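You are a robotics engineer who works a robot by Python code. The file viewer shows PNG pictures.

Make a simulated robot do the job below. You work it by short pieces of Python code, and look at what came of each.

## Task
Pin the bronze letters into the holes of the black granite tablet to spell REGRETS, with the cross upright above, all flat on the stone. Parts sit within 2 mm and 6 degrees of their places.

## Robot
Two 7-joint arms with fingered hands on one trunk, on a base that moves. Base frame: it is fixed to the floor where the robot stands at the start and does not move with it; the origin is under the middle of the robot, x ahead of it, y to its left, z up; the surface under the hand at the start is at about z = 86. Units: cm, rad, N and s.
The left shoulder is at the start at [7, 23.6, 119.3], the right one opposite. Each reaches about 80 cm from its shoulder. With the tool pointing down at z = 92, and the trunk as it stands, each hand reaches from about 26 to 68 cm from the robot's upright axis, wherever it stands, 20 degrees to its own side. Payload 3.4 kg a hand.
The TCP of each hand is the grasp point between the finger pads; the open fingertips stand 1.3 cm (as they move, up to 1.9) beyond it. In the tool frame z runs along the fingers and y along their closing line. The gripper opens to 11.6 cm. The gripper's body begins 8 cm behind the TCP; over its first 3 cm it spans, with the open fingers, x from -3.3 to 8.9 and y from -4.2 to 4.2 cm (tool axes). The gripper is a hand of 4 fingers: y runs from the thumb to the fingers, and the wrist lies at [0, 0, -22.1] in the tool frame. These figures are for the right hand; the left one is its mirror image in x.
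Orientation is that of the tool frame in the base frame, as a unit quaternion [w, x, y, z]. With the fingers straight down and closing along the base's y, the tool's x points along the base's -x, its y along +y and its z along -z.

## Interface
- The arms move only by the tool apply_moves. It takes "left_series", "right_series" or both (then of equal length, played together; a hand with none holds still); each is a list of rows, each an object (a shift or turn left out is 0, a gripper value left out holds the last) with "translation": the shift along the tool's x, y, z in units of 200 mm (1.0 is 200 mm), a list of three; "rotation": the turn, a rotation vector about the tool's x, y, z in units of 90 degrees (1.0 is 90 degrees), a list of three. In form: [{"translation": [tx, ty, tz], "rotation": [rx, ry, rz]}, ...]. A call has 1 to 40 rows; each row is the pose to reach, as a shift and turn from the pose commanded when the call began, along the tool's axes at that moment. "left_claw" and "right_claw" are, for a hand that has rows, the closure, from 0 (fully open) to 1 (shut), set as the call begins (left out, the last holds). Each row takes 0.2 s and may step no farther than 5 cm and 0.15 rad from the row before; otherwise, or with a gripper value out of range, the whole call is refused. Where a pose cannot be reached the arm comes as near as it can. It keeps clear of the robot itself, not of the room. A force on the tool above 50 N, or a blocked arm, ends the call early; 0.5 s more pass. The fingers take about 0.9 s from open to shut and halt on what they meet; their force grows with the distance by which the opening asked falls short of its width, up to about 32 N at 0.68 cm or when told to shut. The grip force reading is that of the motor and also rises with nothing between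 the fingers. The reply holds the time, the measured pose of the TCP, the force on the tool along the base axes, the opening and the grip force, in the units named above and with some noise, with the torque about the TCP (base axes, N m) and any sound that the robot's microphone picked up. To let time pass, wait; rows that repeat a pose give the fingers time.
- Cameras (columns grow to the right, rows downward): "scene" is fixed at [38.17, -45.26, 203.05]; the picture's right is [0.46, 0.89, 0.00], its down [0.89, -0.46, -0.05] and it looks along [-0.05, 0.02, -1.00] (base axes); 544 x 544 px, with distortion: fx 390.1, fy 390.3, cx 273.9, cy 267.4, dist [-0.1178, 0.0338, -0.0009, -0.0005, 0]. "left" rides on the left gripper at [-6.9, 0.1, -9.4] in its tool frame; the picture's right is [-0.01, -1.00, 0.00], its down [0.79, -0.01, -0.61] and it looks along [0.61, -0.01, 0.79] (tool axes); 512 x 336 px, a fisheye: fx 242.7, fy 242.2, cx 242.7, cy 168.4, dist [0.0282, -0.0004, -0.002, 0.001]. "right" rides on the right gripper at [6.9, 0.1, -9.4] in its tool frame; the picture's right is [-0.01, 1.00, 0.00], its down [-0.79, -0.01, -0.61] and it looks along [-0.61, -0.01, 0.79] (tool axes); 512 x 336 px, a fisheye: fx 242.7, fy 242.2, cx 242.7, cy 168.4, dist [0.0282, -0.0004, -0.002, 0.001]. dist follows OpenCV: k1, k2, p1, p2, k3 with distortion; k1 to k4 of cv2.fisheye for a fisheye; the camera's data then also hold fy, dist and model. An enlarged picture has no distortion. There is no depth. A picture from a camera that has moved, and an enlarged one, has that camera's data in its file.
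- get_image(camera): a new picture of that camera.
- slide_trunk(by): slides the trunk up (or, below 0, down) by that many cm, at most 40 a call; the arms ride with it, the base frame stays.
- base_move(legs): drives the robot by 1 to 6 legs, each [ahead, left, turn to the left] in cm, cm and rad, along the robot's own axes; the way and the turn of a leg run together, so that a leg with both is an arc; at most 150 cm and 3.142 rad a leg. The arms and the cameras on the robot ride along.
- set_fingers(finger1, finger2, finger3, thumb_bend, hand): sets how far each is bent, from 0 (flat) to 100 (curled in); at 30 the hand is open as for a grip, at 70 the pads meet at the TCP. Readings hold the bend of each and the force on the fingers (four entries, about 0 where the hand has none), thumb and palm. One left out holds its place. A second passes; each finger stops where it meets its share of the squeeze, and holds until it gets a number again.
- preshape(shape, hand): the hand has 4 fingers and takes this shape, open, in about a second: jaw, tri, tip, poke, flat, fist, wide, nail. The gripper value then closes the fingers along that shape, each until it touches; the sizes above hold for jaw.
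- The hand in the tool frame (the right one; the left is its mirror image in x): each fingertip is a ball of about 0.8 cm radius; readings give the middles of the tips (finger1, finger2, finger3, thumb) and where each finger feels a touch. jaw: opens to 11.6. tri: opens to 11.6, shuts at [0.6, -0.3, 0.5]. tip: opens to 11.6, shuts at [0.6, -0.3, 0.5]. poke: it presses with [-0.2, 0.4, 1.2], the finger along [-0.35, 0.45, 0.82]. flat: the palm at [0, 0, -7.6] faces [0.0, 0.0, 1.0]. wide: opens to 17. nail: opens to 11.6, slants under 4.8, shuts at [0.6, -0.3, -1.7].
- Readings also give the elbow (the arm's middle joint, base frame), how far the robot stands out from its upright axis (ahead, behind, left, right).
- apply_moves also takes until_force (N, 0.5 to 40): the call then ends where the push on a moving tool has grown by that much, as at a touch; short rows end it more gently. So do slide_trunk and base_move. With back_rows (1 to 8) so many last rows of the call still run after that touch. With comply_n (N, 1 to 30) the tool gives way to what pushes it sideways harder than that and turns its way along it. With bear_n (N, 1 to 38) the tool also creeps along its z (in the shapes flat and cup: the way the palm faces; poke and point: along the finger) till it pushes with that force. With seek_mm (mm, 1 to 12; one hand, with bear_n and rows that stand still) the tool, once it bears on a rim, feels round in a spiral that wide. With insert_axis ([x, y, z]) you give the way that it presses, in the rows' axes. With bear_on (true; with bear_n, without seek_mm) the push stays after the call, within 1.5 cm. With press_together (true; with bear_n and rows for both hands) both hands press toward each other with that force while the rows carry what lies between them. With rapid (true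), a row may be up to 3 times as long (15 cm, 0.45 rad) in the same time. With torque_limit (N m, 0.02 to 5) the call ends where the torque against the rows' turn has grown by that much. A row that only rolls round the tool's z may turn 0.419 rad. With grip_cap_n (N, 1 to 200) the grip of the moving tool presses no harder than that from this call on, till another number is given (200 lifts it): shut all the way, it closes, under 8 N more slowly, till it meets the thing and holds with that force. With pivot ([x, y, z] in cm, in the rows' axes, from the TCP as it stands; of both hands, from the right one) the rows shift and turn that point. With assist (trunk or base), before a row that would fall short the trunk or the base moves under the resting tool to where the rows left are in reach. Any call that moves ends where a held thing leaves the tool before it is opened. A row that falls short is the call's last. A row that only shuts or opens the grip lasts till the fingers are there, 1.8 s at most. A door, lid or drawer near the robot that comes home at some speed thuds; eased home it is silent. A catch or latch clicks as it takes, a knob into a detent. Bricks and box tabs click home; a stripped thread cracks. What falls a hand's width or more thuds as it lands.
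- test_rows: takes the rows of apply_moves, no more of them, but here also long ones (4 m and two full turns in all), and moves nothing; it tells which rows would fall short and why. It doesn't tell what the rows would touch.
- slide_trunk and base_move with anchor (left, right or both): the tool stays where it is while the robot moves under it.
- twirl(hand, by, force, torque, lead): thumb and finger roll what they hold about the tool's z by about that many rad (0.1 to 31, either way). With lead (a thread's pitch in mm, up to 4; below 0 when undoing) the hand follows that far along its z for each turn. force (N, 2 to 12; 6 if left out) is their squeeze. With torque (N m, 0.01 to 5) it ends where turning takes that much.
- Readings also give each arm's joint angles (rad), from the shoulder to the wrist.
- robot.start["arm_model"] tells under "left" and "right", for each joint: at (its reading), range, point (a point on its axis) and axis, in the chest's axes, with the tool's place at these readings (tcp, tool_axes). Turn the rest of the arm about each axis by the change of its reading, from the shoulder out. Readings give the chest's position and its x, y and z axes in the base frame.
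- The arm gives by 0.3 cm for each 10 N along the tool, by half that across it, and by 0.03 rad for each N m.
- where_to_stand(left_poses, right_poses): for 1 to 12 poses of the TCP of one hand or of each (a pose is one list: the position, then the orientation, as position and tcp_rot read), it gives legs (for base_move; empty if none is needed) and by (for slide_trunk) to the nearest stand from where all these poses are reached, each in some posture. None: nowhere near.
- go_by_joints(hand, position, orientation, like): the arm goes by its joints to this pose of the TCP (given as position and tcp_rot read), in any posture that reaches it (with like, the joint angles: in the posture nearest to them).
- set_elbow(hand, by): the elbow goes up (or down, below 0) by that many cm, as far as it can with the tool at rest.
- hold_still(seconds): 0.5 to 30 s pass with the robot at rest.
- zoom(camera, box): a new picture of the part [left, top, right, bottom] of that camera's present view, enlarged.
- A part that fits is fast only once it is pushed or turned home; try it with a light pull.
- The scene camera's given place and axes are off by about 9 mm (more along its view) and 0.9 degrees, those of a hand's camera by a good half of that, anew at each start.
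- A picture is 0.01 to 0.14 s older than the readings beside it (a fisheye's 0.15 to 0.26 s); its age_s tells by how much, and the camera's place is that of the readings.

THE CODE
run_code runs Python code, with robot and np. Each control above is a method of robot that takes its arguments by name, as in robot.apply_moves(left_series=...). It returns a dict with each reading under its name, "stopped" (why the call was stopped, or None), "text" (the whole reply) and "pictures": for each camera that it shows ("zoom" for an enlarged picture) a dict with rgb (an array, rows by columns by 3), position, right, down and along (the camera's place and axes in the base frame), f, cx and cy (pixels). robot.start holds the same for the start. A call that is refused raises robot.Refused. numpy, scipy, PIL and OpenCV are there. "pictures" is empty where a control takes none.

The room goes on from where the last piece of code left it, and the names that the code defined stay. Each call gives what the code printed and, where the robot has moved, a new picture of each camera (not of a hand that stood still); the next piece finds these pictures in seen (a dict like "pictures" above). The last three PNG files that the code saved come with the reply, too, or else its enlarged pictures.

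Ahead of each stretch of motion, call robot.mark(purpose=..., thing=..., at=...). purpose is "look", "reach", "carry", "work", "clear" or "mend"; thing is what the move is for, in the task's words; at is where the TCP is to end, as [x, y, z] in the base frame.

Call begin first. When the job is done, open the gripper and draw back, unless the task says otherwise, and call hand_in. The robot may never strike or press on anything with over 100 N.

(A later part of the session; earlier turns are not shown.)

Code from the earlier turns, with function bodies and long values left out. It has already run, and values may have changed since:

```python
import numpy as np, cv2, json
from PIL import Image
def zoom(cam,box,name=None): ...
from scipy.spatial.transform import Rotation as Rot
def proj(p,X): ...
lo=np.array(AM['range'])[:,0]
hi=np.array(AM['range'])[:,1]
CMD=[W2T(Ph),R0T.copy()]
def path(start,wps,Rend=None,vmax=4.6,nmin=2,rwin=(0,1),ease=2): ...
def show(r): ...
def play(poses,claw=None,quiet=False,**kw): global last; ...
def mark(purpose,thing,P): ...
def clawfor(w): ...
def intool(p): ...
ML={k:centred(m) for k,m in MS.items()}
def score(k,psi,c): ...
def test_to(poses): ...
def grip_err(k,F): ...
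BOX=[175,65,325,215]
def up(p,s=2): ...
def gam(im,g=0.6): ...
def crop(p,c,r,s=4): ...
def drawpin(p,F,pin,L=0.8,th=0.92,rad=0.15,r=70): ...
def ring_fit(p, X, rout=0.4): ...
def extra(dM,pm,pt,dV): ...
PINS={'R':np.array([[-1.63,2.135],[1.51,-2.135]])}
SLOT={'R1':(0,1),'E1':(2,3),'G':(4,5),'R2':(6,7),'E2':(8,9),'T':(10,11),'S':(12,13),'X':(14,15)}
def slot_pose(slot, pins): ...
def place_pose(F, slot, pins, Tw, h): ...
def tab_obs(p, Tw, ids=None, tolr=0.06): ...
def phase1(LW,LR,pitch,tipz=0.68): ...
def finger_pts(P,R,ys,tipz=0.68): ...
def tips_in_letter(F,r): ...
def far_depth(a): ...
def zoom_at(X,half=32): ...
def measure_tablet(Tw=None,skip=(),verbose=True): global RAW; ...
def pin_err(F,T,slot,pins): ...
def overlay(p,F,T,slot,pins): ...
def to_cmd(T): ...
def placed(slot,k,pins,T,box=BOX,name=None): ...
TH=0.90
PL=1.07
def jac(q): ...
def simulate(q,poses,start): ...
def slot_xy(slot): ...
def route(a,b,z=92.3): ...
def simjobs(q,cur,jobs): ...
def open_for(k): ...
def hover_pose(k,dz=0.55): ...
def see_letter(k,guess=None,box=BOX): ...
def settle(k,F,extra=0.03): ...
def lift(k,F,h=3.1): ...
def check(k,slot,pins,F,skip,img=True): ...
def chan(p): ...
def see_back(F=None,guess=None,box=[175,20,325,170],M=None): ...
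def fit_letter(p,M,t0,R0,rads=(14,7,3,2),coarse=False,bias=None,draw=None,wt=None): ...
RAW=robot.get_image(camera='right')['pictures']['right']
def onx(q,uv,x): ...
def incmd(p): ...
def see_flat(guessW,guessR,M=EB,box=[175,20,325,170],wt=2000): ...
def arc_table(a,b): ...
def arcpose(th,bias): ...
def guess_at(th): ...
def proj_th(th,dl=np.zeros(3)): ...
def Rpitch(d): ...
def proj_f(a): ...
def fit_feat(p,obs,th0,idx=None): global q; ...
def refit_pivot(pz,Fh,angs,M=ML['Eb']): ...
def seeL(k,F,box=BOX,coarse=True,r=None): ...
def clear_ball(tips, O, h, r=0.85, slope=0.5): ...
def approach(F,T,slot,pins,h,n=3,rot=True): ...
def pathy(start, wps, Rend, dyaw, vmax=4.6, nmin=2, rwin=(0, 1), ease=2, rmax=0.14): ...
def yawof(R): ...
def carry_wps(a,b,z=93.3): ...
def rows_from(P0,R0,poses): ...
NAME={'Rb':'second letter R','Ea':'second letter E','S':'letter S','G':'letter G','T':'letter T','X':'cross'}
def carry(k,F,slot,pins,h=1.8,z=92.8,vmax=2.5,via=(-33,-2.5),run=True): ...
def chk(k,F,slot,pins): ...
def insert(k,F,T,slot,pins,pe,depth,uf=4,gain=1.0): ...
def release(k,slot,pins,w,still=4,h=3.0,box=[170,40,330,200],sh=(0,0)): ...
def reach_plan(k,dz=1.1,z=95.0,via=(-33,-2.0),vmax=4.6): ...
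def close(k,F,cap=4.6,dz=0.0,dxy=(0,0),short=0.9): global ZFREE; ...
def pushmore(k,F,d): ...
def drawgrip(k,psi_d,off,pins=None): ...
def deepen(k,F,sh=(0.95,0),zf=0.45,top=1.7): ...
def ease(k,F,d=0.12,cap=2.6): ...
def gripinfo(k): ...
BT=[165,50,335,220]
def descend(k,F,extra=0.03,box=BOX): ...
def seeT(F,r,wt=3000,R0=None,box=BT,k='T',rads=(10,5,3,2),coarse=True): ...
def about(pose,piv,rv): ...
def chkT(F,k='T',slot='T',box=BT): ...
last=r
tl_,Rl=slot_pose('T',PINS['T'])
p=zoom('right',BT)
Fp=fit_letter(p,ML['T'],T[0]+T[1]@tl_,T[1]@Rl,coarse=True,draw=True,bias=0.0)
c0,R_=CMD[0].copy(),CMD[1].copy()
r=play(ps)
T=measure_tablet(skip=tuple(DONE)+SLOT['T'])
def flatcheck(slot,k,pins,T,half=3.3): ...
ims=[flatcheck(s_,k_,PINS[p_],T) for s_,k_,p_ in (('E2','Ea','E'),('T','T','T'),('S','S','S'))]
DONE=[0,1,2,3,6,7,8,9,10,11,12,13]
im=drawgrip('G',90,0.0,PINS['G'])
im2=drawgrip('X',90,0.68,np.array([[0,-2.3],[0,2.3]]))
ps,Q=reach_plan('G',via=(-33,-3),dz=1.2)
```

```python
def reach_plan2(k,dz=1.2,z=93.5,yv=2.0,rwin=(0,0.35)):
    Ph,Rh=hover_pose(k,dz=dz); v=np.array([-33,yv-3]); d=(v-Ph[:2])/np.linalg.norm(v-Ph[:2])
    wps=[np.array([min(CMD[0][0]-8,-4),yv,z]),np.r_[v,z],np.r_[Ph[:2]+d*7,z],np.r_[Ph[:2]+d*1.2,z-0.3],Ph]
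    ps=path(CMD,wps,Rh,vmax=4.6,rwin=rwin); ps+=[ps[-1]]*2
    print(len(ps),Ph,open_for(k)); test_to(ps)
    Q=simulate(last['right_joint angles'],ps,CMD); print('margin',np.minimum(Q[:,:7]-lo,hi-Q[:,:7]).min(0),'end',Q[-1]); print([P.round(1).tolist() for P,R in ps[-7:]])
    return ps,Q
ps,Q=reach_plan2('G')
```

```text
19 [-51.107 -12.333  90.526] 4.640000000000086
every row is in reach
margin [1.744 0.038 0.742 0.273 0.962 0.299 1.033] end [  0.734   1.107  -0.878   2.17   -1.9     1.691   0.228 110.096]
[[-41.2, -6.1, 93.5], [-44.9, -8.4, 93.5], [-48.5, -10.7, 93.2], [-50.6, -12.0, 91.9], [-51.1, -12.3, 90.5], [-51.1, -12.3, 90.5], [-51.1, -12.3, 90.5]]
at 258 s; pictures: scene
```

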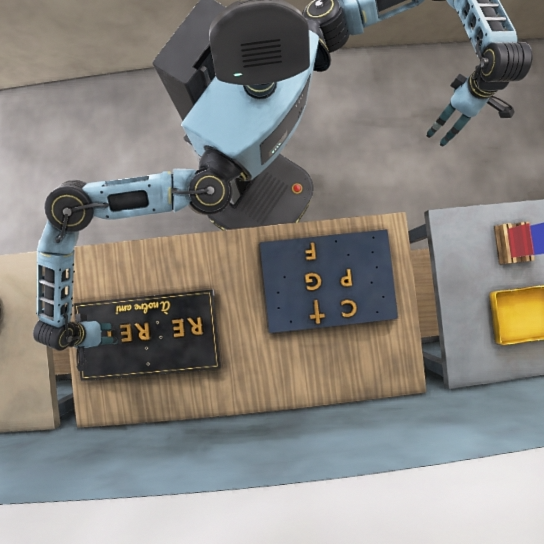

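```python
mark('reach',NAME['G'],ps[-1][0])
r=play(ps,claw=clawfor(open_for('G')))
F=see_letter('G',box=BT); Image.fromarray(F['im']).save('a.png'); print(tips_in_letter(F,r))
```

```text
t 262.0 stopped None | pos [-51.241 -12.447  90.38 ] cmd [-51.107 -12.333  90.526] roterr [-0.004 -0.001 -0.006]
  F [0.093 0.036 0.8  ] M [ 0.011 -0.028  0.03 ] w 4.51 gf 0.1 ff [0.0, 0.1, 0.0, 0.1, 0.1, 0.1]
  tips [[1.9, 3.06, 0.51], [-1.86, 3.13, 0.58], [-1.91, -3.05, 0.51], [1.92, -3.16, 0.51]] bend [54.0, 54.0, 54.0, 55.0] q [0.796, 1.138, -0.949, 2.18, -1.873, 1.655, 0.244] elbow z 110.94 chest z 119.19
  >> right joints allow a turn about the tool's z of: [2.967, -3.142]
   fit n 240 rms 0.14 good 1.00   grip error (tool frame) [0.093 0.036 1.081] rot [-0.024  0.151 -0.227]
[[ 3.371  1.798  1.016]
 [ 3.426 -1.963  0.956]
 [-2.754 -1.988  1.029]
 [-2.849  1.842  1.019]]
at 262 s; pictures: scene, right, a.png
```

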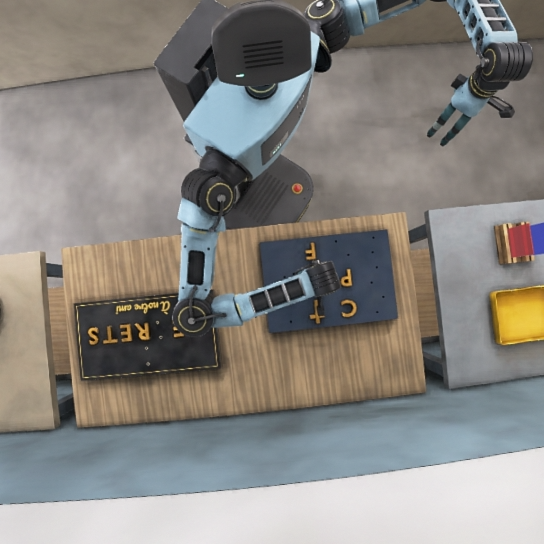

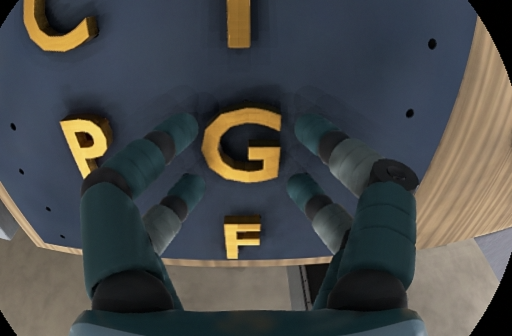

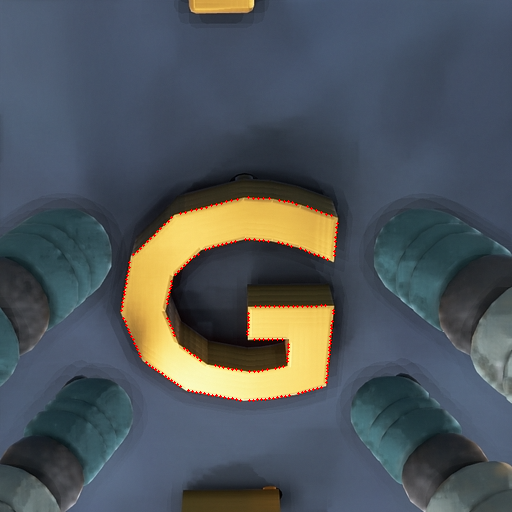

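```python
F['e'][:2]*=0.6
F=descend('G',F,extra=0.0,box=BT)
```

```text
t 263.5 stopped None | pos [-51.175 -12.228  89.44 ] cmd [-51.085 -12.278  89.445] roterr [-0.004 -0.001 -0.006]
  F [-0.337 -0.238  0.   ] M [0.002 0.022 0.01 ] w 4.51 gf 0.0 ff [0.2, 0.0, 0.0, 0.1, 0.2, 0.1]
  tips [[1.9, 3.06, 0.51], [-1.86, 3.13, 0.58], [-1.91, -3.05, 0.51], [1.92, -3.16, 0.51]] bend [54.0, 54.0, 54.0, 55.0] q [0.777, 1.141, -0.962, 2.168, -1.894, 1.628, 0.236] elbow z 110.63 chest z 119.2
  >> right joints allow a turn about the tool's z of: [2.967, -3.142]
   fit n 238 rms 0.14 good 1.00   grip error (tool frame) [-0.011 -0.134  0.12 ] rot [-0.066  0.168 -0.233]
[[ 3.542  1.898  0.052]
 [ 3.597 -1.863 -0.007]
 [-2.583 -1.887  0.07 ]
 [-2.678  1.943  0.059]]
at 263 s; pictures: scene, right, a.png
```

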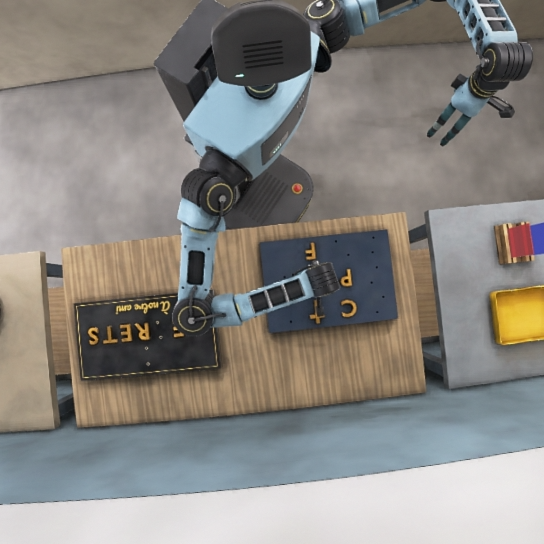

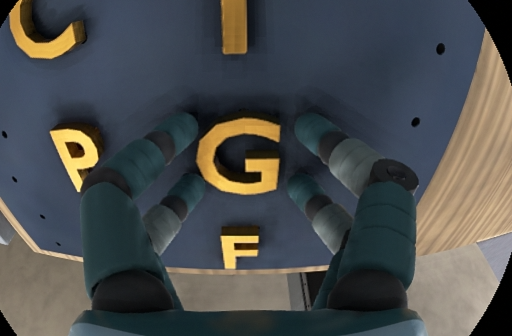

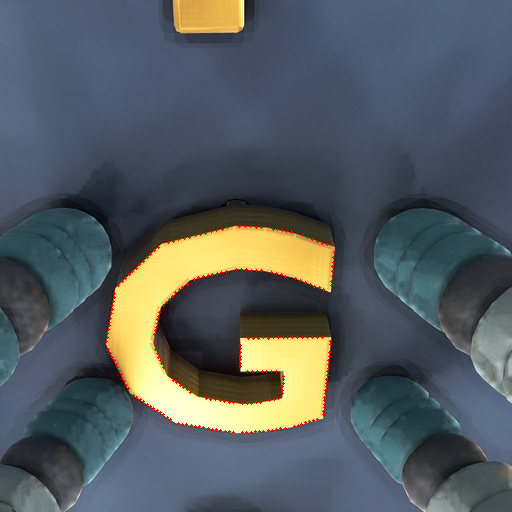

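```python
def close(k,F,cap=4.6,dz=0.0,dxy=(0,0),short=0.9,box=BOX,n=5):
    w=2*gripinfo(k)[2].min()-1.6-short
    tg=CMD[0]+np.r_[dxy,-dz]
    r=play([(tg,CMD[1].copy())]*n,claw=min(1,clawfor(w)),grip_cap_n=cap)
    return seeL(k,F,box=box)
F=close('G',F,dz=0.1,dxy=(-0.04,0),short=1.2,box=BT)
```

```text
t 264.5 stopped None | pos [-51.107 -12.32   89.37 ] cmd [-51.125 -12.278  89.345] roterr [-0.004 -0.001 -0.006]
  F [-0.683  0.379 -0.2  ] M [0.009 0.004 0.   ] w 3.59 gf 4.7 ff [2.1, 3.2, 3.6, 0.0, 3.3, 0.0]
  tips [[1.84, 2.47, 0.42], [-1.95, 2.47, 0.4], [-1.84, -2.5, 0.38], [1.82, -2.41, 0.4]] bend [59.0, 59.0, 58.0, 58.0] q [0.777, 1.141, -0.962, 2.168, -1.895, 1.627, 0.236] elbow z 110.63 chest z 119.19
  >> right_touch: [[1.88, 1.74, 0.42], [-1.87, 1.84, 0.53], [-1.38, -2.12, 0.38], [1.46, -1.99, 0.41]]
  >> right joints allow a turn about the tool's z of: [2.967, -3.142]
   fit 213 0.18 0.95 t [-0.015 -0.361  0.552] world [-51.556 -12.234  88.743] normal(tool) [-0.008 -0.009 -1.   ] yaw(tool) 90.4
[[ 2.839  1.873 -0.007]
 [ 2.863 -1.917  0.042]
 [-2.107 -1.838  0.105]
 [-2.04   1.823  0.056]]
at 265 s; pictures: scene, right, a.png
```

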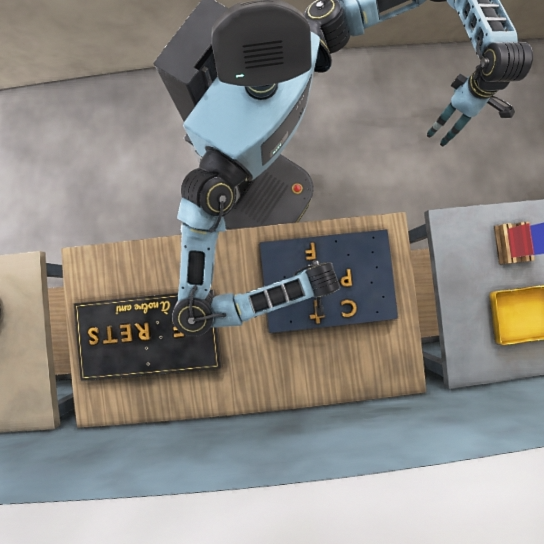

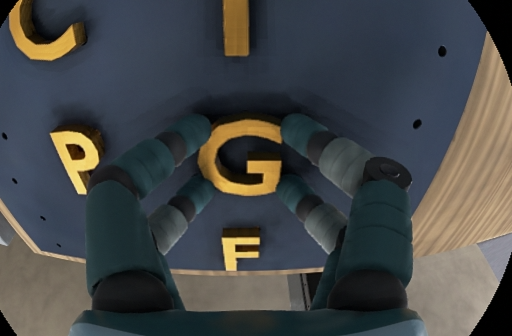

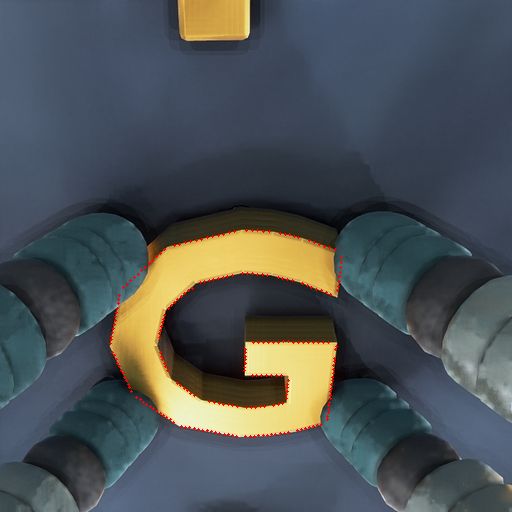

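```python
def deepen2(k,F,pins,phi,top=1.6,touch=1.1,push=0.55,sh=(0.95,0),box=BT):
    global NPUSH
    st=(CMD[0].copy(),CMD[1].copy()); piv=st[0]+st[1]@(F['t']+F['R']@np.r_[pins.mean(0),-1.97])
    u=np.r_[pins[1]-pins[0],0]; u*=np.sign(u[1])/np.linalg.norm(u); NPUSH=Rot.from_rotvec(u*np.radians(phi)).apply([0,0,1])
    prof=[(0,0.4,0,0),(0,1.05,0.05,0),(0.03,top,0.3,0),(0.45,top,0.7,0),(0.97,top-0.15,1,0),(1,touch,1,0),(1,touch,1,0.6),(1,touch,1,1),(1,touch,1,1),(1,touch,1,1)]
    ps=[]
    for a,z,ph,pu in prof:
        P,R_=about(st,piv,u*np.radians(phi*ph)); ps.append((P+np.r_[np.array(sh)*a,z]-NPUSH*pu*push,R_))
    test_to(ps); mark('carry',NAME[k],ps[-1][0]); r=play(ps,grip_cap_n=5.0)
    return seeL(k,F,box=box)
F=deepen2('G',F,PINS['G'],8)
```

```text
every row is in reach
t 266.6 stopped None | pos [-50.003 -12.182  90.19 ] cmd [-49.901 -12.244  89.92 ] roterr [ 0.001  0.001 -0.007]
  F [-0.304  1.062  6.   ] M [0.002 0.022 0.02 ] w 3.62 gf 5.5 ff [1.9, 3.1, 5.0, 0.1, 3.9, 0.0]
  tips [[1.84, 2.47, 0.42], [-1.83, 2.41, 0.4], [-1.84, -2.5, 0.38], [1.74, -2.49, 0.41]] bend [60.0, 59.0, 58.0, 58.0] q [0.695, 1.332, -0.904, 2.279, -1.85, 1.403, 0.201] elbow z 113.93 chest z 119.26
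  >> right_touch: [[1.91, 1.72, 0.43], [-1.94, 1.85, 0.41], [-1.4, -2.08, 0.42], [1.39, -1.98, 0.41]]
  >> right joints allow a turn about the tool's z of: [2.793, -3.142]
   fit 224 0.16 0.96 t [-0.003 -0.406  0.329] world [-50.437 -12.141  89.857] normal(tool) [-0.005 -0.074 -0.997] yaw(tool) 90.0
[[ 2.874  1.841 -0.413]
 [ 2.816 -1.829 -0.371]
 [-2.079 -1.838  0.011]
 [-2.072  1.742 -0.037]]
at 267 s; pictures: scene, right, a.png
```

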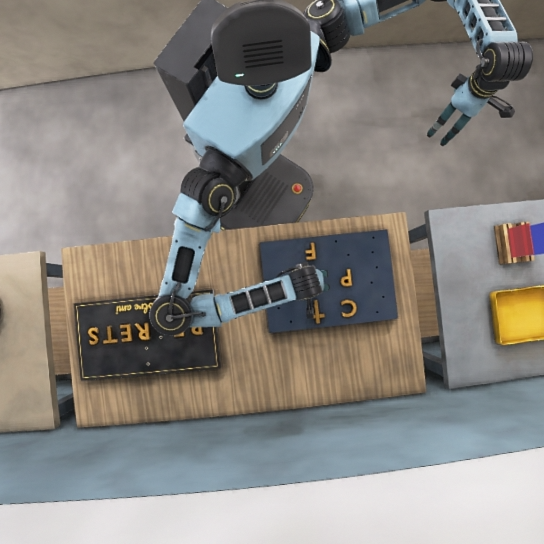

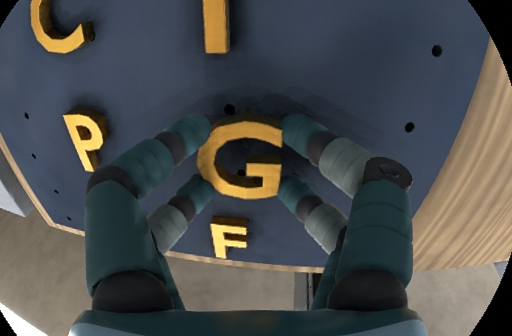

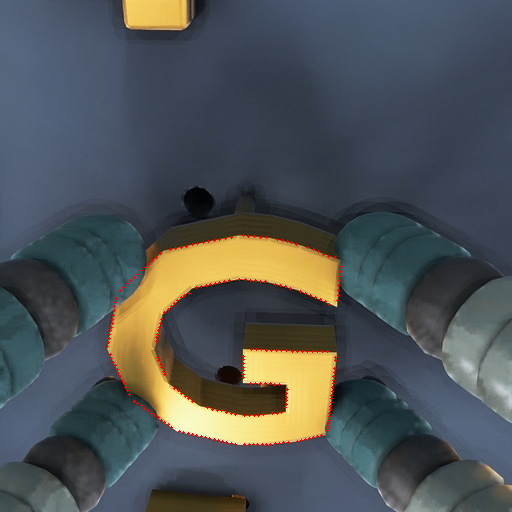

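```python
c0,R_=CMD[0].copy(),CMD[1].copy(); d=R_@np.array([0,0.28,0.1])
ps=[(c0+d*a,R_) for a in (0.5,1,1,1,1)]
mark('carry',NAME['G'],ps[-1][0]); r=play(ps,grip_cap_n=3.3); F=seeL('G',F,box=BT)
```

```text
t 267.7 stopped None | pos [-49.841 -12.184  89.88 ] cmd [-49.637 -12.246  89.782] roterr [ 0.003 -0.001 -0.005]
  F [-1.077  0.012  2.9  ] M [-0.007  0.019  0.01 ] w 3.59 gf 3.5 ff [0.8, 1.4, 2.8, 0.0, 2.3, 0.0]
  tips [[1.84, 2.47, 0.42], [-1.91, 2.46, 0.4], [-1.9, -2.55, 0.46], [1.96, -2.5, 0.44]] bend [59.0, 59.0, 58.0, 58.0] q [0.686, 1.344, -0.908, 2.283, -1.854, 1.393, 0.199] elbow z 113.82 chest z 119.25
  >> right_touch: [[1.87, 1.74, 0.43], [-1.74, 1.8, 0.48], [-1.39, -2.11, 0.37], [1.37, -2.06, 0.34]]
  >> right joints allow a turn about the tool's z of: [2.793, -3.142]
   fit 214 0.14 0.98 t [ 0.004 -0.455  0.088] world [-50.126 -12.02   89.79 ] normal(tool) [-0.015 -0.134 -0.991] yaw(tool) 90.8
[[ 2.834  1.865 -0.851]
 [ 2.881 -1.884 -0.774]
 [-2.092 -1.937 -0.16 ]
 [-2.095  1.923 -0.205]]
at 268 s; pictures: scene, a.png
```

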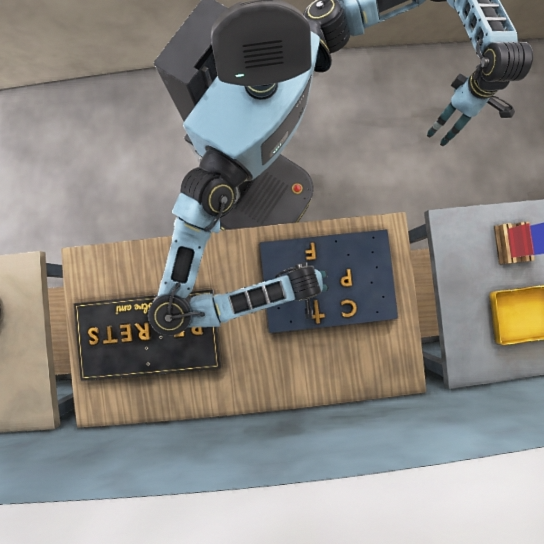

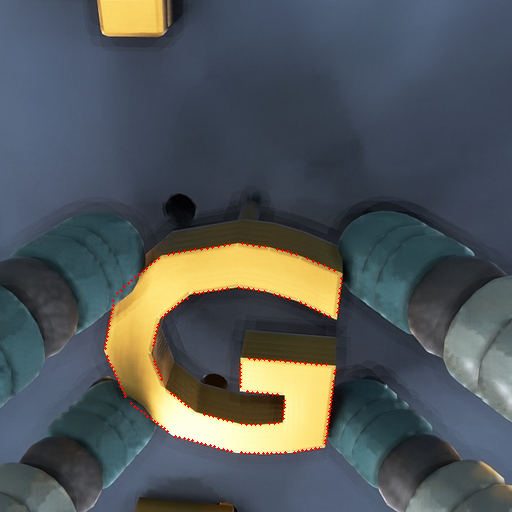

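```python
c0,R_=CMD[0].copy(),CMD[1].copy()
ps=[(c0+[0,0,z],R_) for z in (0.05,0.35,0.85,1.4,1.7,1.7,1.7)]
mark('carry',NAME['G'],ps[-1][0]); r=play(ps,grip_cap_n=7); F=seeL('G',F,box=BT)
pz=zoom('right',[190,85,310,205])
ims=[drawpin(pz,F,pin,L=PL-0.17,th=TH,rad=0.175,r=45) for pin in PINS['G']]
Image.fromarray(np.hstack(ims)).save('b.png')
tG,RG=slot_pose('G',PINS['G']); ON=[]
for k_,sl,pn in (('Eb','E1','E'),('Rb','R2','R')):
    t_,R_=slot_pose(sl,PINS[pn]); ON.append((ML[k_]['P']@R_.T+t_-tG)@RG)
print(ON[0][:,0].max(),ON[1][:,0].min()); ON=np.vstack(ON)
for h in (1.07,0.9,0.75): print(h,clear_ball(tips_in_letter(F,last),ON,h,slope=0.67))
```

```text
t 269.2 stopped None | pos [-49.733 -12.131  91.47 ] cmd [-49.637 -12.246  91.482] roterr [ 0.002 -0.003 -0.005]
  F [ 0.18  -0.466 -0.8  ] M [0.   0.   0.01] w 3.54 gf 6.7 ff [4.1, 4.4, 5.0, 0.1, 4.1, 0.0]
  tips [[1.84, 2.47, 0.42], [-1.95, 2.48, 0.39], [-1.9, -2.45, 0.4], [1.91, -2.32, 0.27]] bend [59.0, 59.0, 59.0, 58.0] q [0.712, 1.351, -0.881, 2.299, -1.81, 1.429, 0.202] elbow z 114.46 chest z 119.29
  >> right_touch: [[1.88, 1.79, 0.46], [-1.82, 1.8, 0.52], [-1.33, -1.92, 0.36], [1.56, -1.9, 0.35]]
  >> right joints allow a turn about the tool's z of: [2.793, -3.142]
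   fit 225 0.14 0.98 t [ 0.03  -0.371  0.074] world [-49.952 -12.034  91.388] normal(tool) [-0.021 -0.115 -0.993] yaw(tool) 91.2
[[ 2.754  1.849 -0.811]
 [ 2.843 -1.939 -0.701]
 [-2.055 -1.975 -0.144]
 [-1.987  1.839 -0.112]]
-3.696788732855605 3.709813261404126
1.07 [0.09 0.08 1.03 1.15]
0.9 [-0.   -0.02  0.94  1.06]
0.75 [-0.09 -0.1   0.85  0.97]
at 269 s; pictures: scene, right, a.png, b.png
```

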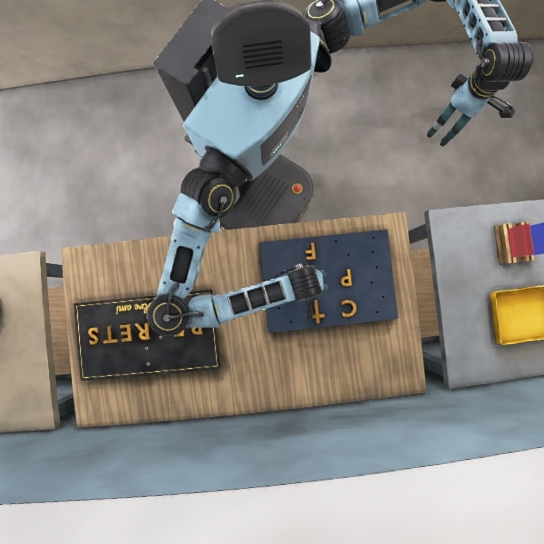

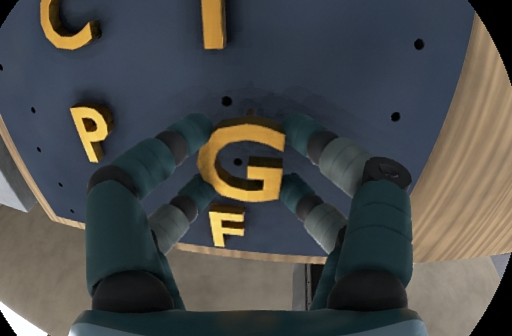

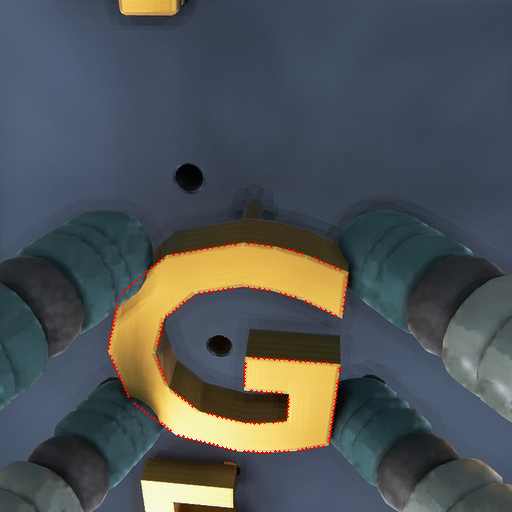

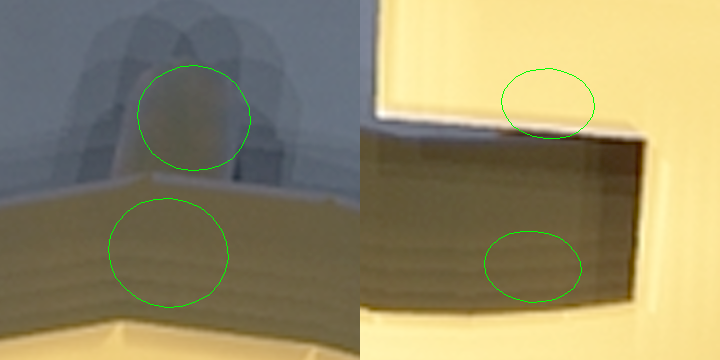

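```python
PINS['G']=np.array([[0.355,2.182],[0.898,-2.182]])
def place_tilt(F,slot,pins,Tw,h,phi):
    Pp,Rp=place_pose(F,slot,pins,Tw,h); piv=Pp+Rp@(F['t']+F['R']@np.r_[pins.mean(0),-1.97])
    u=np.r_[pins[1]-pins[0],0]; u*=np.sign(u[1])/np.linalg.norm(u)
    return about((Pp,Rp),piv,u*np.radians(phi))
TWC=(np.array([-1.05,-1.53,87.8]),np.eye(3))
Pp,Rp=place_tilt(F,'G',PINS['G'],TWC,2.05,-3.8)
a=CMD[0].copy(); z=92.7
wps=[np.r_[a[:2]+[1.3,0.7],z],np.r_[a[:2]+[6,3.2],z],np.array([-33,-1.5,z]),np.array([-16,-0.5,z]),np.r_[Pp[:2]+[-1.2,0.3],z],Pp]
ps=path(CMD,wps,Rp,vmax=2.9,ease=3,rwin=(0.1,0.9)); ps+=[ps[-1]]*2; test_to(ps)
Q=simulate(last['right_joint angles'],ps,CMD); print(len(ps),Pp,np.minimum(Q[:,:7]-lo,hi-Q[:,:7]).min(0))
mark('carry',NAME['G'],Pp); r=play(ps)
def chk2(k,F,slot,box=BT):
    F=seeL(k,F,box=box); T=measure_tablet(skip=tuple(DONE)+SLOT[slot][1:]); pe=pin_err(F,T,slot,PINS[slot])
    Image.fromarray(overlay(F['p'],F,T,slot,PINS[slot])[100:1020,100:1020]).save('a.png'); return F,T,pe
F,T,pe=chk2('G',F,'G')
```

```text
every row is in reach
22 [-5.739 -2.982 90.761] [1.821 0.119 0.873 0.187 1.07  0.583 1.543]
t 274.5 stopped None | pos [-5.711 -2.81  90.81 ] cmd [-5.739 -2.982 90.761] roterr [-0.    -0.001 -0.003]
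  F [-0.238  0.337 -1.1  ] M [ 0.006  0.013 -0.01 ] w 3.4 gf 7.2 ff [3.4, 5.0, 6.6, 0.0, 5.2, 0.1]
  tips [[1.84, 2.47, 0.42], [-1.95, 2.48, 0.39], [-1.9, -2.45, 0.4], [1.88, -2.41, 0.37]] bend [59.0, 59.0, 59.0, 58.0] q [0.918, 2.428, -1.7, 1.874, -1.134, 0.918, -1.461] elbow z 130.67 chest z 119.6
  >> right_touch: [[1.85, 1.77, 0.47], [-1.83, 1.8, 0.49], [-1.51, -1.95, 0.37], [1.45, -2.03, 0.38]]
  >> right joints allow a turn about the tool's z of: [5.934, -1.571]
   fit 219 0.14 0.98 t [ 0.057 -0.422  0.116] world [-6.219 -2.836 90.656] normal(tool) [-0.006 -0.113 -0.994] yaw(tool) 91.1
[[ 2.813  1.835 -0.74 ]
 [ 2.901 -1.954 -0.69 ]
 [-1.999 -1.997 -0.145]
 [-2.03   1.783 -0.141]]
tablet: holes [4, 14] res [0. 0.] | world [-1.29  -1.599 87.795] [ 0.    -0.    -0.089]
   pin tips rel. holes (x,y,height) [[0.141, 0.158, 0.907], [0.128, 0.157, 0.965]] letter tilt/yaw deg [-0.312 -3.71  -0.141]
at 274 s; pictures: scene, right, a.png
```

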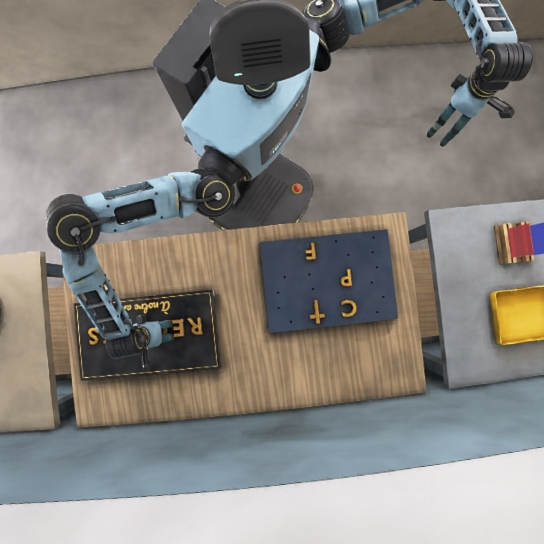

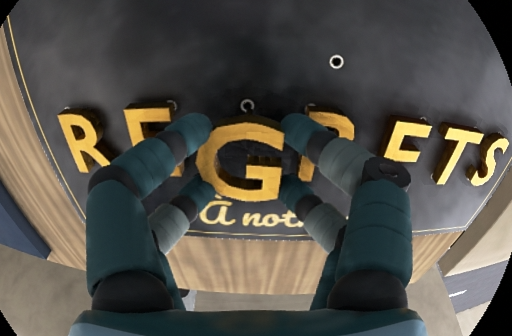

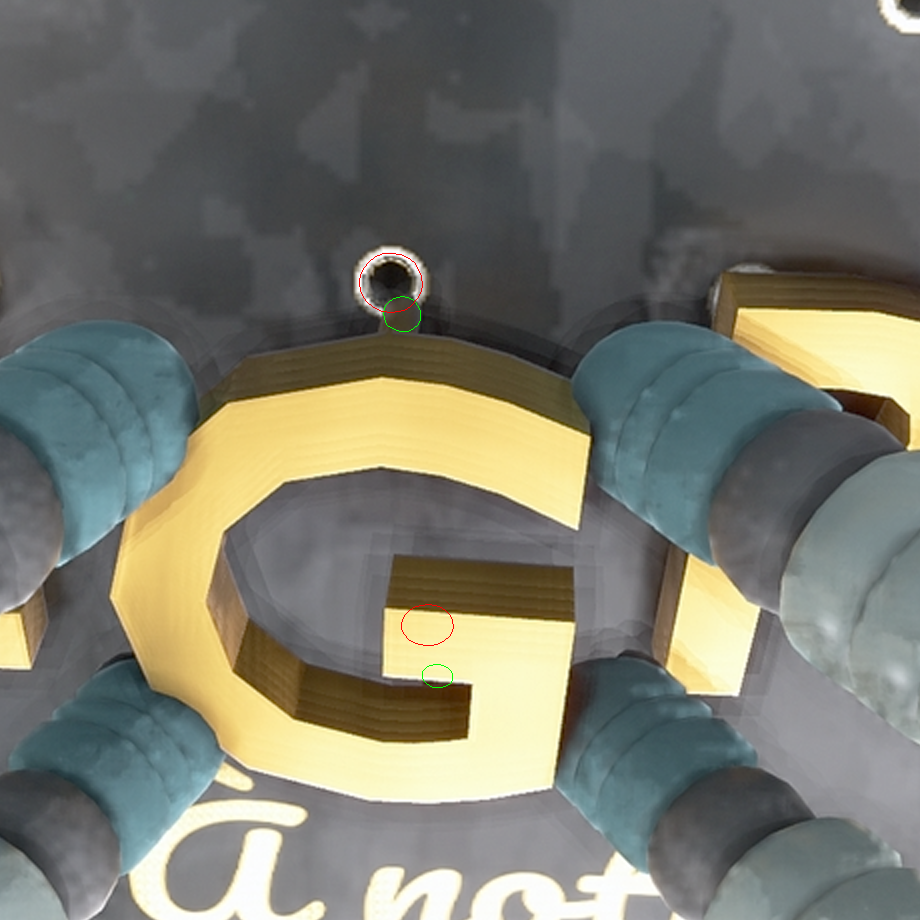

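```python
def shift(k,d,uf=4):
    c0,R_=CMD[0].copy(),CMD[1].copy(); d=np.array(d,float)
    ps=[(c0+d*a,R_) for a in ([.7,.7,.25],[1,1,.7],[1,1,1],[1,1,1],[1,1,1])]
    mark('carry',NAME[k],ps[-1][0]); return play(ps,until_force=uf)
r=shift('G',[-0.15,-0.13,-0.72]); F,T,pe=chk2('G',F,'G')
```

```text
t 275.6 stopped None | pos [-5.985 -3.044 90.04 ] cmd [-5.889 -3.112 90.041] roterr [ 0.002 -0.003 -0.005]
  F [-0.301 -0.331 -1.   ] M [-0.015 -0.017  0.02 ] w 3.4 gf 6.2 ff [3.4, 5.0, 6.6, 0.0, 5.2, 0.0]
  tips [[1.84, 2.47, 0.42], [-1.95, 2.48, 0.39], [-1.9, -2.45, 0.4], [1.88, -2.41, 0.37]] bend [59.0, 59.0, 59.0, 58.0] q [0.915, 2.416, -1.716, 1.881, -1.143, 0.895, -1.449] elbow z 130.65 chest z 119.6
  >> right_touch: [[1.85, 1.85, 0.51], [-1.76, 1.77, 0.48], [-1.5, -2.03, 0.5], [1.47, -1.99, 0.39]]
  >> right joints allow a turn about the tool's z of: [5.934, -1.571]
   fit 193 0.12 0.97 t [ 0.058 -0.423  0.115] world [-6.535 -3.003 89.933] normal(tool) [-0.006 -0.112 -0.994] yaw(tool) 91.1
[[ 2.813  1.834 -0.74 ]
 [ 2.902 -1.955 -0.688]
 [-1.999 -1.998 -0.146]
 [-2.03   1.782 -0.143]]
tablet: holes [4, 14] res [0. 0.] | world [-1.216 -1.527 87.786] [ 0.     0.    -0.046]
   pin tips rel. holes (x,y,height) [[-0.251, -0.075, 0.194], [-0.267, -0.076, 0.248]] letter tilt/yaw deg [-0.258 -3.626 -0.175]
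at 276 s; pictures: scene, right, a.png
```

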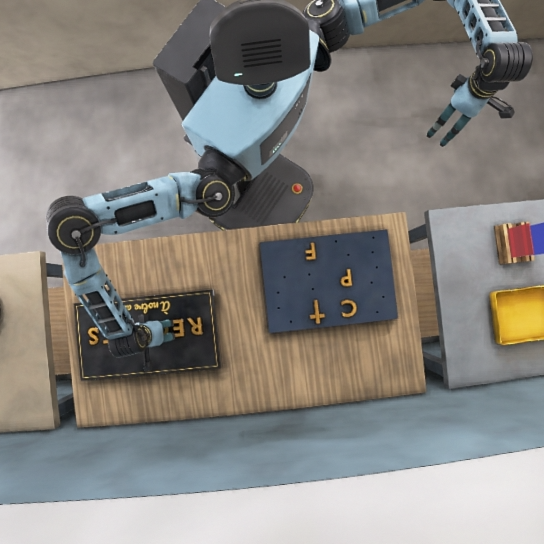

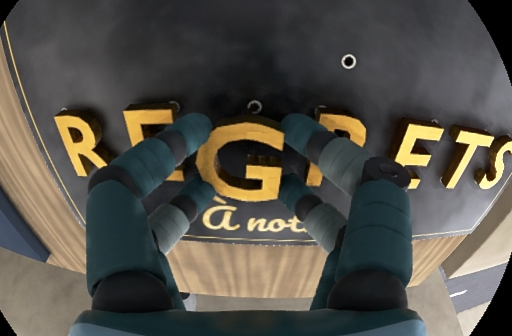

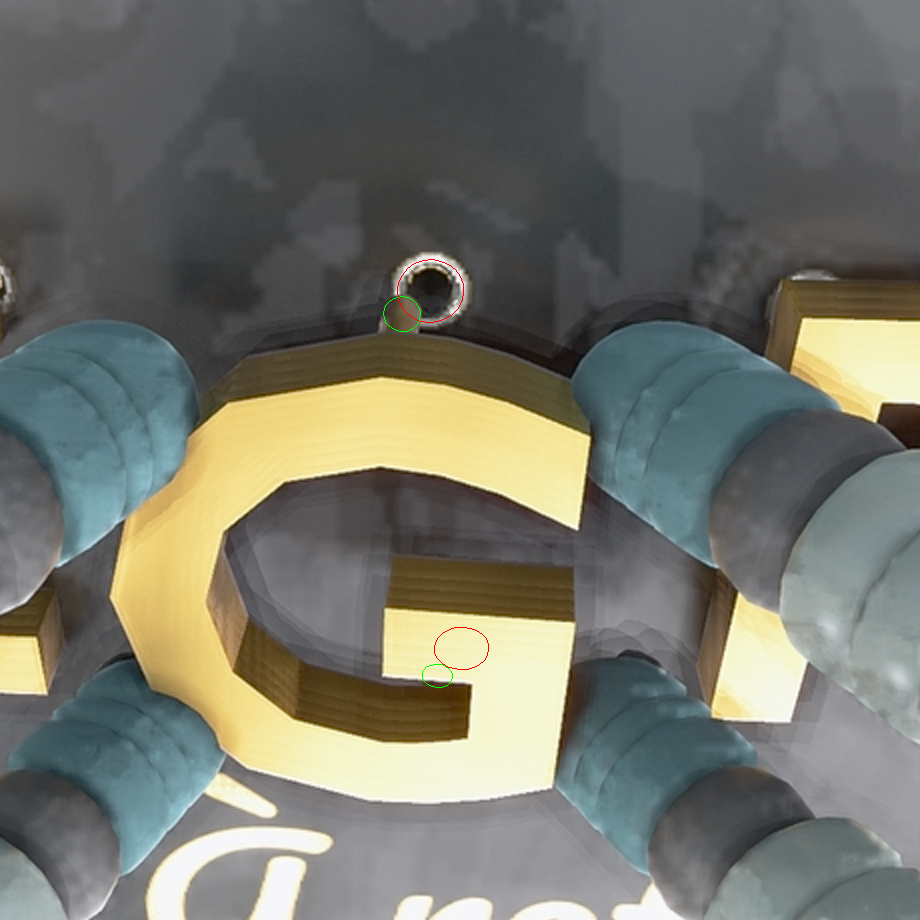

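```python
r=shift('G',[0.2,0.03,-0.13]); F,T,pe=chk2('G',F,'G')
```

```text
t 276.8 stopped None | pos [-5.858 -3.178 89.95 ] cmd [-5.689 -3.082 89.911] roterr [ 0.002 -0.003 -0.005]
  F [-0.057 -0.129 -0.6  ] M [-0.006 -0.013  0.   ] w 3.4 gf 7.0 ff [3.4, 4.9, 6.5, 0.0, 5.1, 0.0]
  tips [[1.84, 2.47, 0.42], [-1.95, 2.48, 0.39], [-1.9, -2.45, 0.4], [1.88, -2.41, 0.37]] bend [59.0, 59.0, 59.0, 58.0] q [0.918, 2.414, -1.721, 1.874, -1.141, 0.894, -1.456] elbow z 130.66 chest z 119.6
  >> right_touch: [[1.88, 1.83, 0.48], [-1.75, 1.86, 0.5], [-1.55, -2.01, 0.45], [1.45, -2.0, 0.42]]
  >> right joints allow a turn about the tool's z of: [5.934, -1.571]
   fit 187 0.13 0.97 t [ 0.057 -0.423  0.116] world [-6.18  -3.069 89.857] normal(tool) [-0.006 -0.112 -0.994] yaw(tool) 91.1
[[ 2.813  1.835 -0.738]
 [ 2.902 -1.954 -0.688]
 [-1.998 -1.998 -0.146]
 [-2.03   1.782 -0.142]]
tablet: holes [4, 14] res [0. 0.] | world [-1.051 -1.626 87.839] [-0.   -0.   -0.19]
   pin tips rel. holes (x,y,height) [[-0.058, -0.057, 0.063], [-0.066, -0.057, 0.122]] letter tilt/yaw deg [-0.318 -3.717 -0.08 ]
at 277 s; pictures: scene, a.png
```

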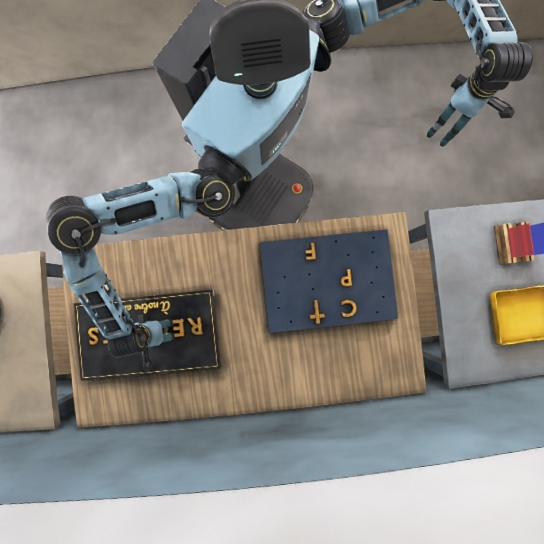

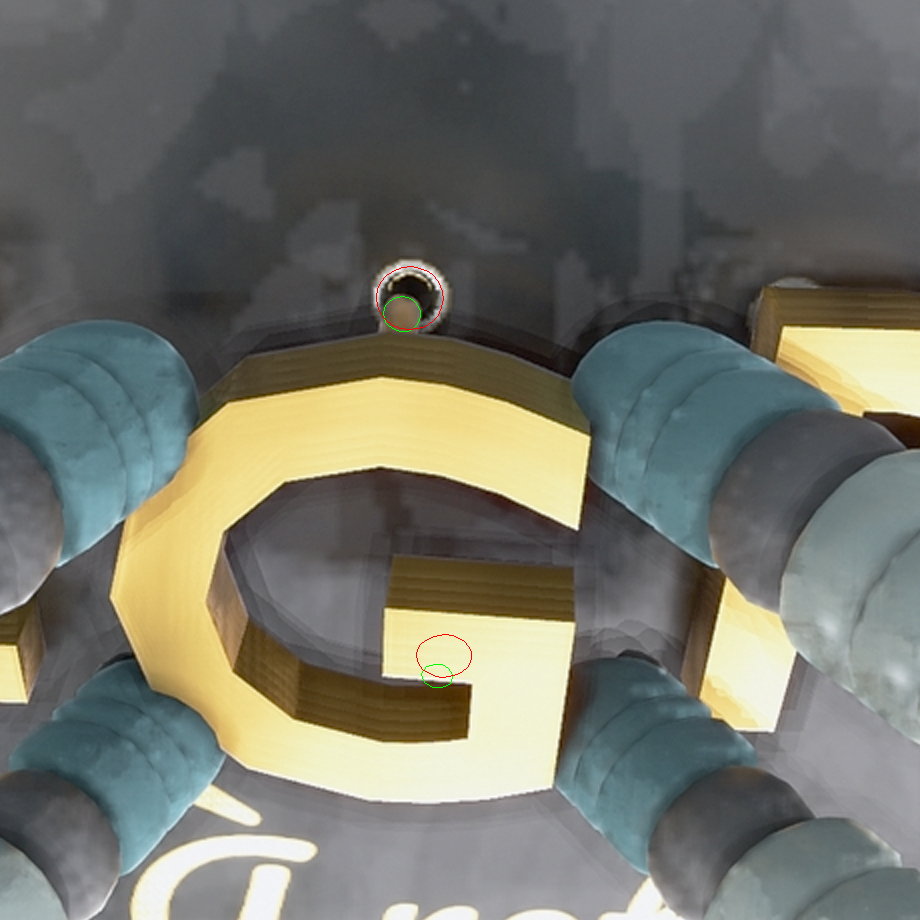

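```python
c0,R_=CMD[0].copy(),CMD[1].copy(); d=np.array([0.06,0.04,-0.48])
ps=[(c0+d*a,R_) for a in ([1,1,.15],[1,1,.45],[1,1,.75],[1,1,1],[1,1,1],[1,1,1])]
mark('carry',NAME['G'],ps[-1][0]); r=play(ps,until_force=5)
F,T,pe=chk2('G',F,'G')
```

```text
t 278.2 stopped None | pos [-5.687 -2.983 89.49 ] cmd [-5.629 -3.042 89.431] roterr [ 0.002 -0.001 -0.003]
  F [-0.229 -0.517  0.1  ] M [ 0.048 -0.014  0.05 ] w 3.45 gf 7.2 ff [4.3, 4.6, 6.6, 0.0, 5.2, 0.1]
  tips [[1.84, 2.47, 0.42], [-1.92, 2.35, 0.33], [-1.9, -2.45, 0.4], [1.88, -2.41, 0.37]] bend [59.0, 59.0, 59.0, 58.0] q [0.92, 2.402, -1.735, 1.866, -1.145, 0.881, -1.457] elbow z 130.34 chest z 119.6
  >> right_touch: [[1.98, 1.82, 0.6], [-1.84, 1.82, 0.42], [-1.5, -2.03, 0.44], [1.54, -1.97, 0.35]]
  >> right joints allow a turn about the tool's z of: [5.934, -1.571]
   fit 164 0.12 0.98 t [ 0.06  -0.427  0.106] world [-6.243 -2.954 89.22 ] normal(tool) [ 0.002 -0.12  -0.993] yaw(tool) 91.0
[[ 2.817  1.829 -0.758]
 [ 2.771 -1.933 -0.661]
 [-2.003 -1.993 -0.155]
 [-2.022  1.787 -0.123]]
tablet: holes [14] res [0.] | world [-1.169 -1.582 87.669] [-0.     0.     0.074]
   pin tips rel. holes (x,y,height) [[0.004, 0.025, -0.413], [-0.005, 0.025, -0.322]] letter tilt/yaw deg [-0.685 -4.126 -0.074]
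at 278 s; pictures: scene, right, a.png
```

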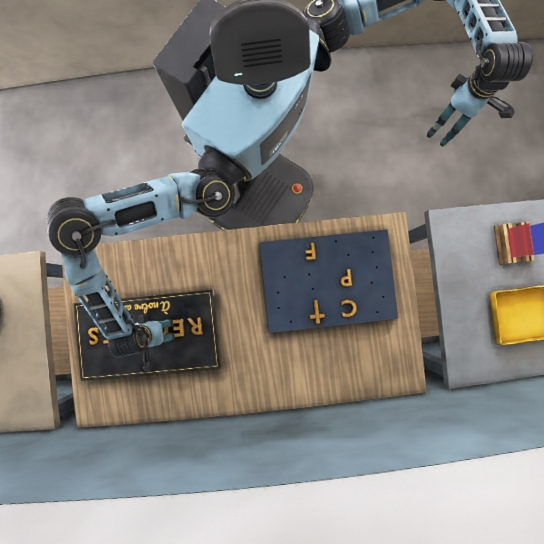

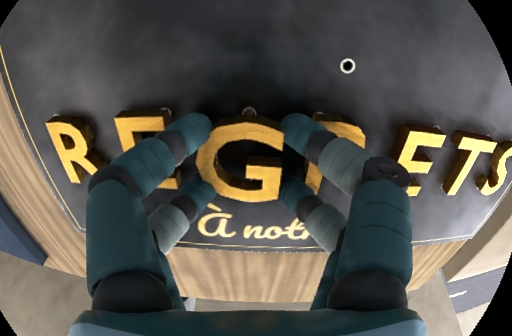

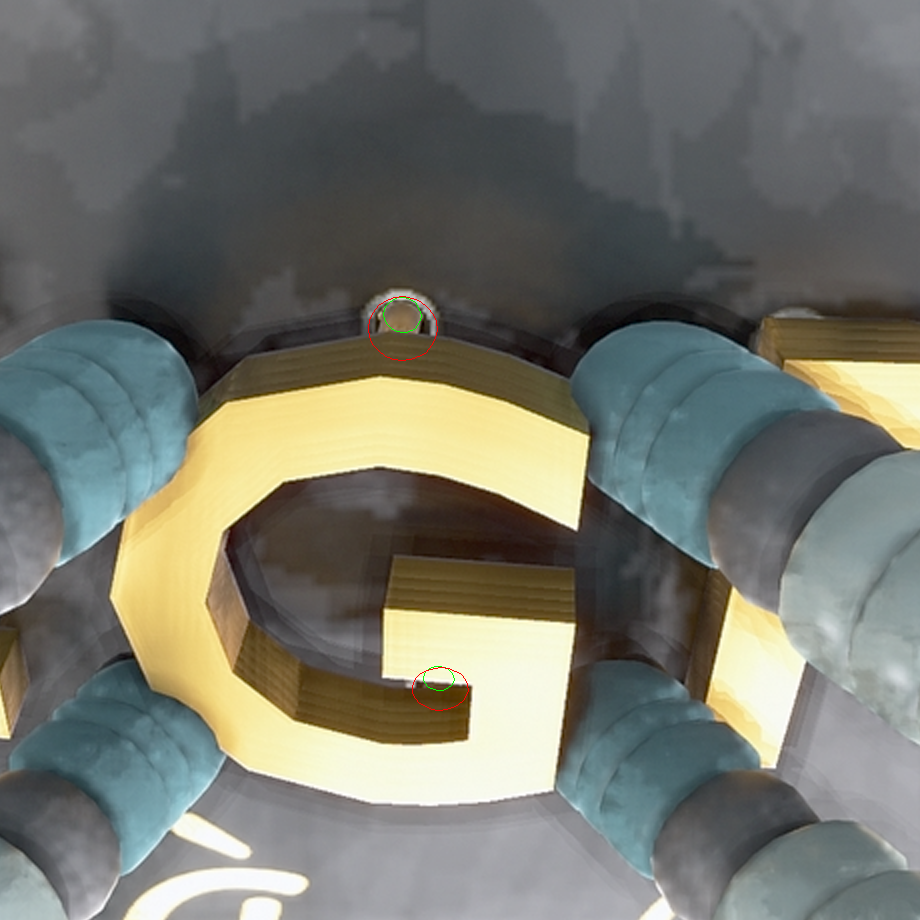

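```python
c0,R_=CMD[0].copy(),CMD[1].copy()
ps=[(c0+np.array(d),R_) for d in ((-0.04,0,0),(-0.08,0,0.02),(-0.1,0,0.15),(-0.1,0,0.5),(-0.1,0,1.2),(-0.1,0,2.2),(-0.1,0,3.0),(-0.1,0,3.4),(-0.1,0,3.4),(-0.1,0,3.4))]
mark('clear',NAME['G'],ps[-1][0]); r=play(ps,claw=clawfor(3.95))
T=measure_tablet(skip=tuple(DONE)+SLOT['G'])
ims=[flatcheck(s_,k_,PINS[p_],T) for s_,k_,p_ in (('E1','Eb','E'),('G','G','G'),('R2','Rb','R'))]
Image.fromarray(np.hstack(ims)).save('a.png')
```

```text
t 280.6 stopped None | pos [-5.899 -2.99  92.86 ] cmd [-5.729 -3.042 92.831] roterr [ 0.002 -0.001 -0.003]
  F [ 0.202 -0.244 -0.8  ] M [-0.013  0.006  0.01 ] w 4.05 gf 0.2 ff [0.0, 0.0, 0.1, 0.0, 0.1, 0.1]
  tips [[1.96, 2.75, 0.47], [-1.94, 2.78, 0.43], [-1.93, -2.72, 0.48], [1.89, -2.81, 0.37]] bend [57.0, 56.0, 57.0, 56.0] q [0.899, 2.471, -1.648, 1.892, -1.107, 0.962, -1.47] elbow z 131.66 chest z 119.6
  >> right joints allow a turn about the tool's z of: [5.934, -1.571]
tablet: holes [14] res [0.] | world [-1.526 -1.369 88.905] [ 0.    -0.    -0.375]
E1 0 nan nan   pin tips rel. holes (x,y,height) [[0.002, 0.003, -1.07], [-0.002, -0.003, -1.07]] letter tilt/yaw deg [0.    0.    0.057]
G 19 0.14 0.89   pin tips rel. holes (x,y,height) [[0.146, -0.375, -2.131], [0.177, -0.371, -2.131]] letter tilt/yaw deg [-0.005  0.002  0.414]
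R2 37 0.23 0.95   pin tips rel. holes (x,y,height) [[0.318, -0.21, -1.785], [0.343, -0.181, -1.786]] letter tilt/yaw deg [0.01  0.    0.371]
at 281 s; pictures: scene, right, a.png
```

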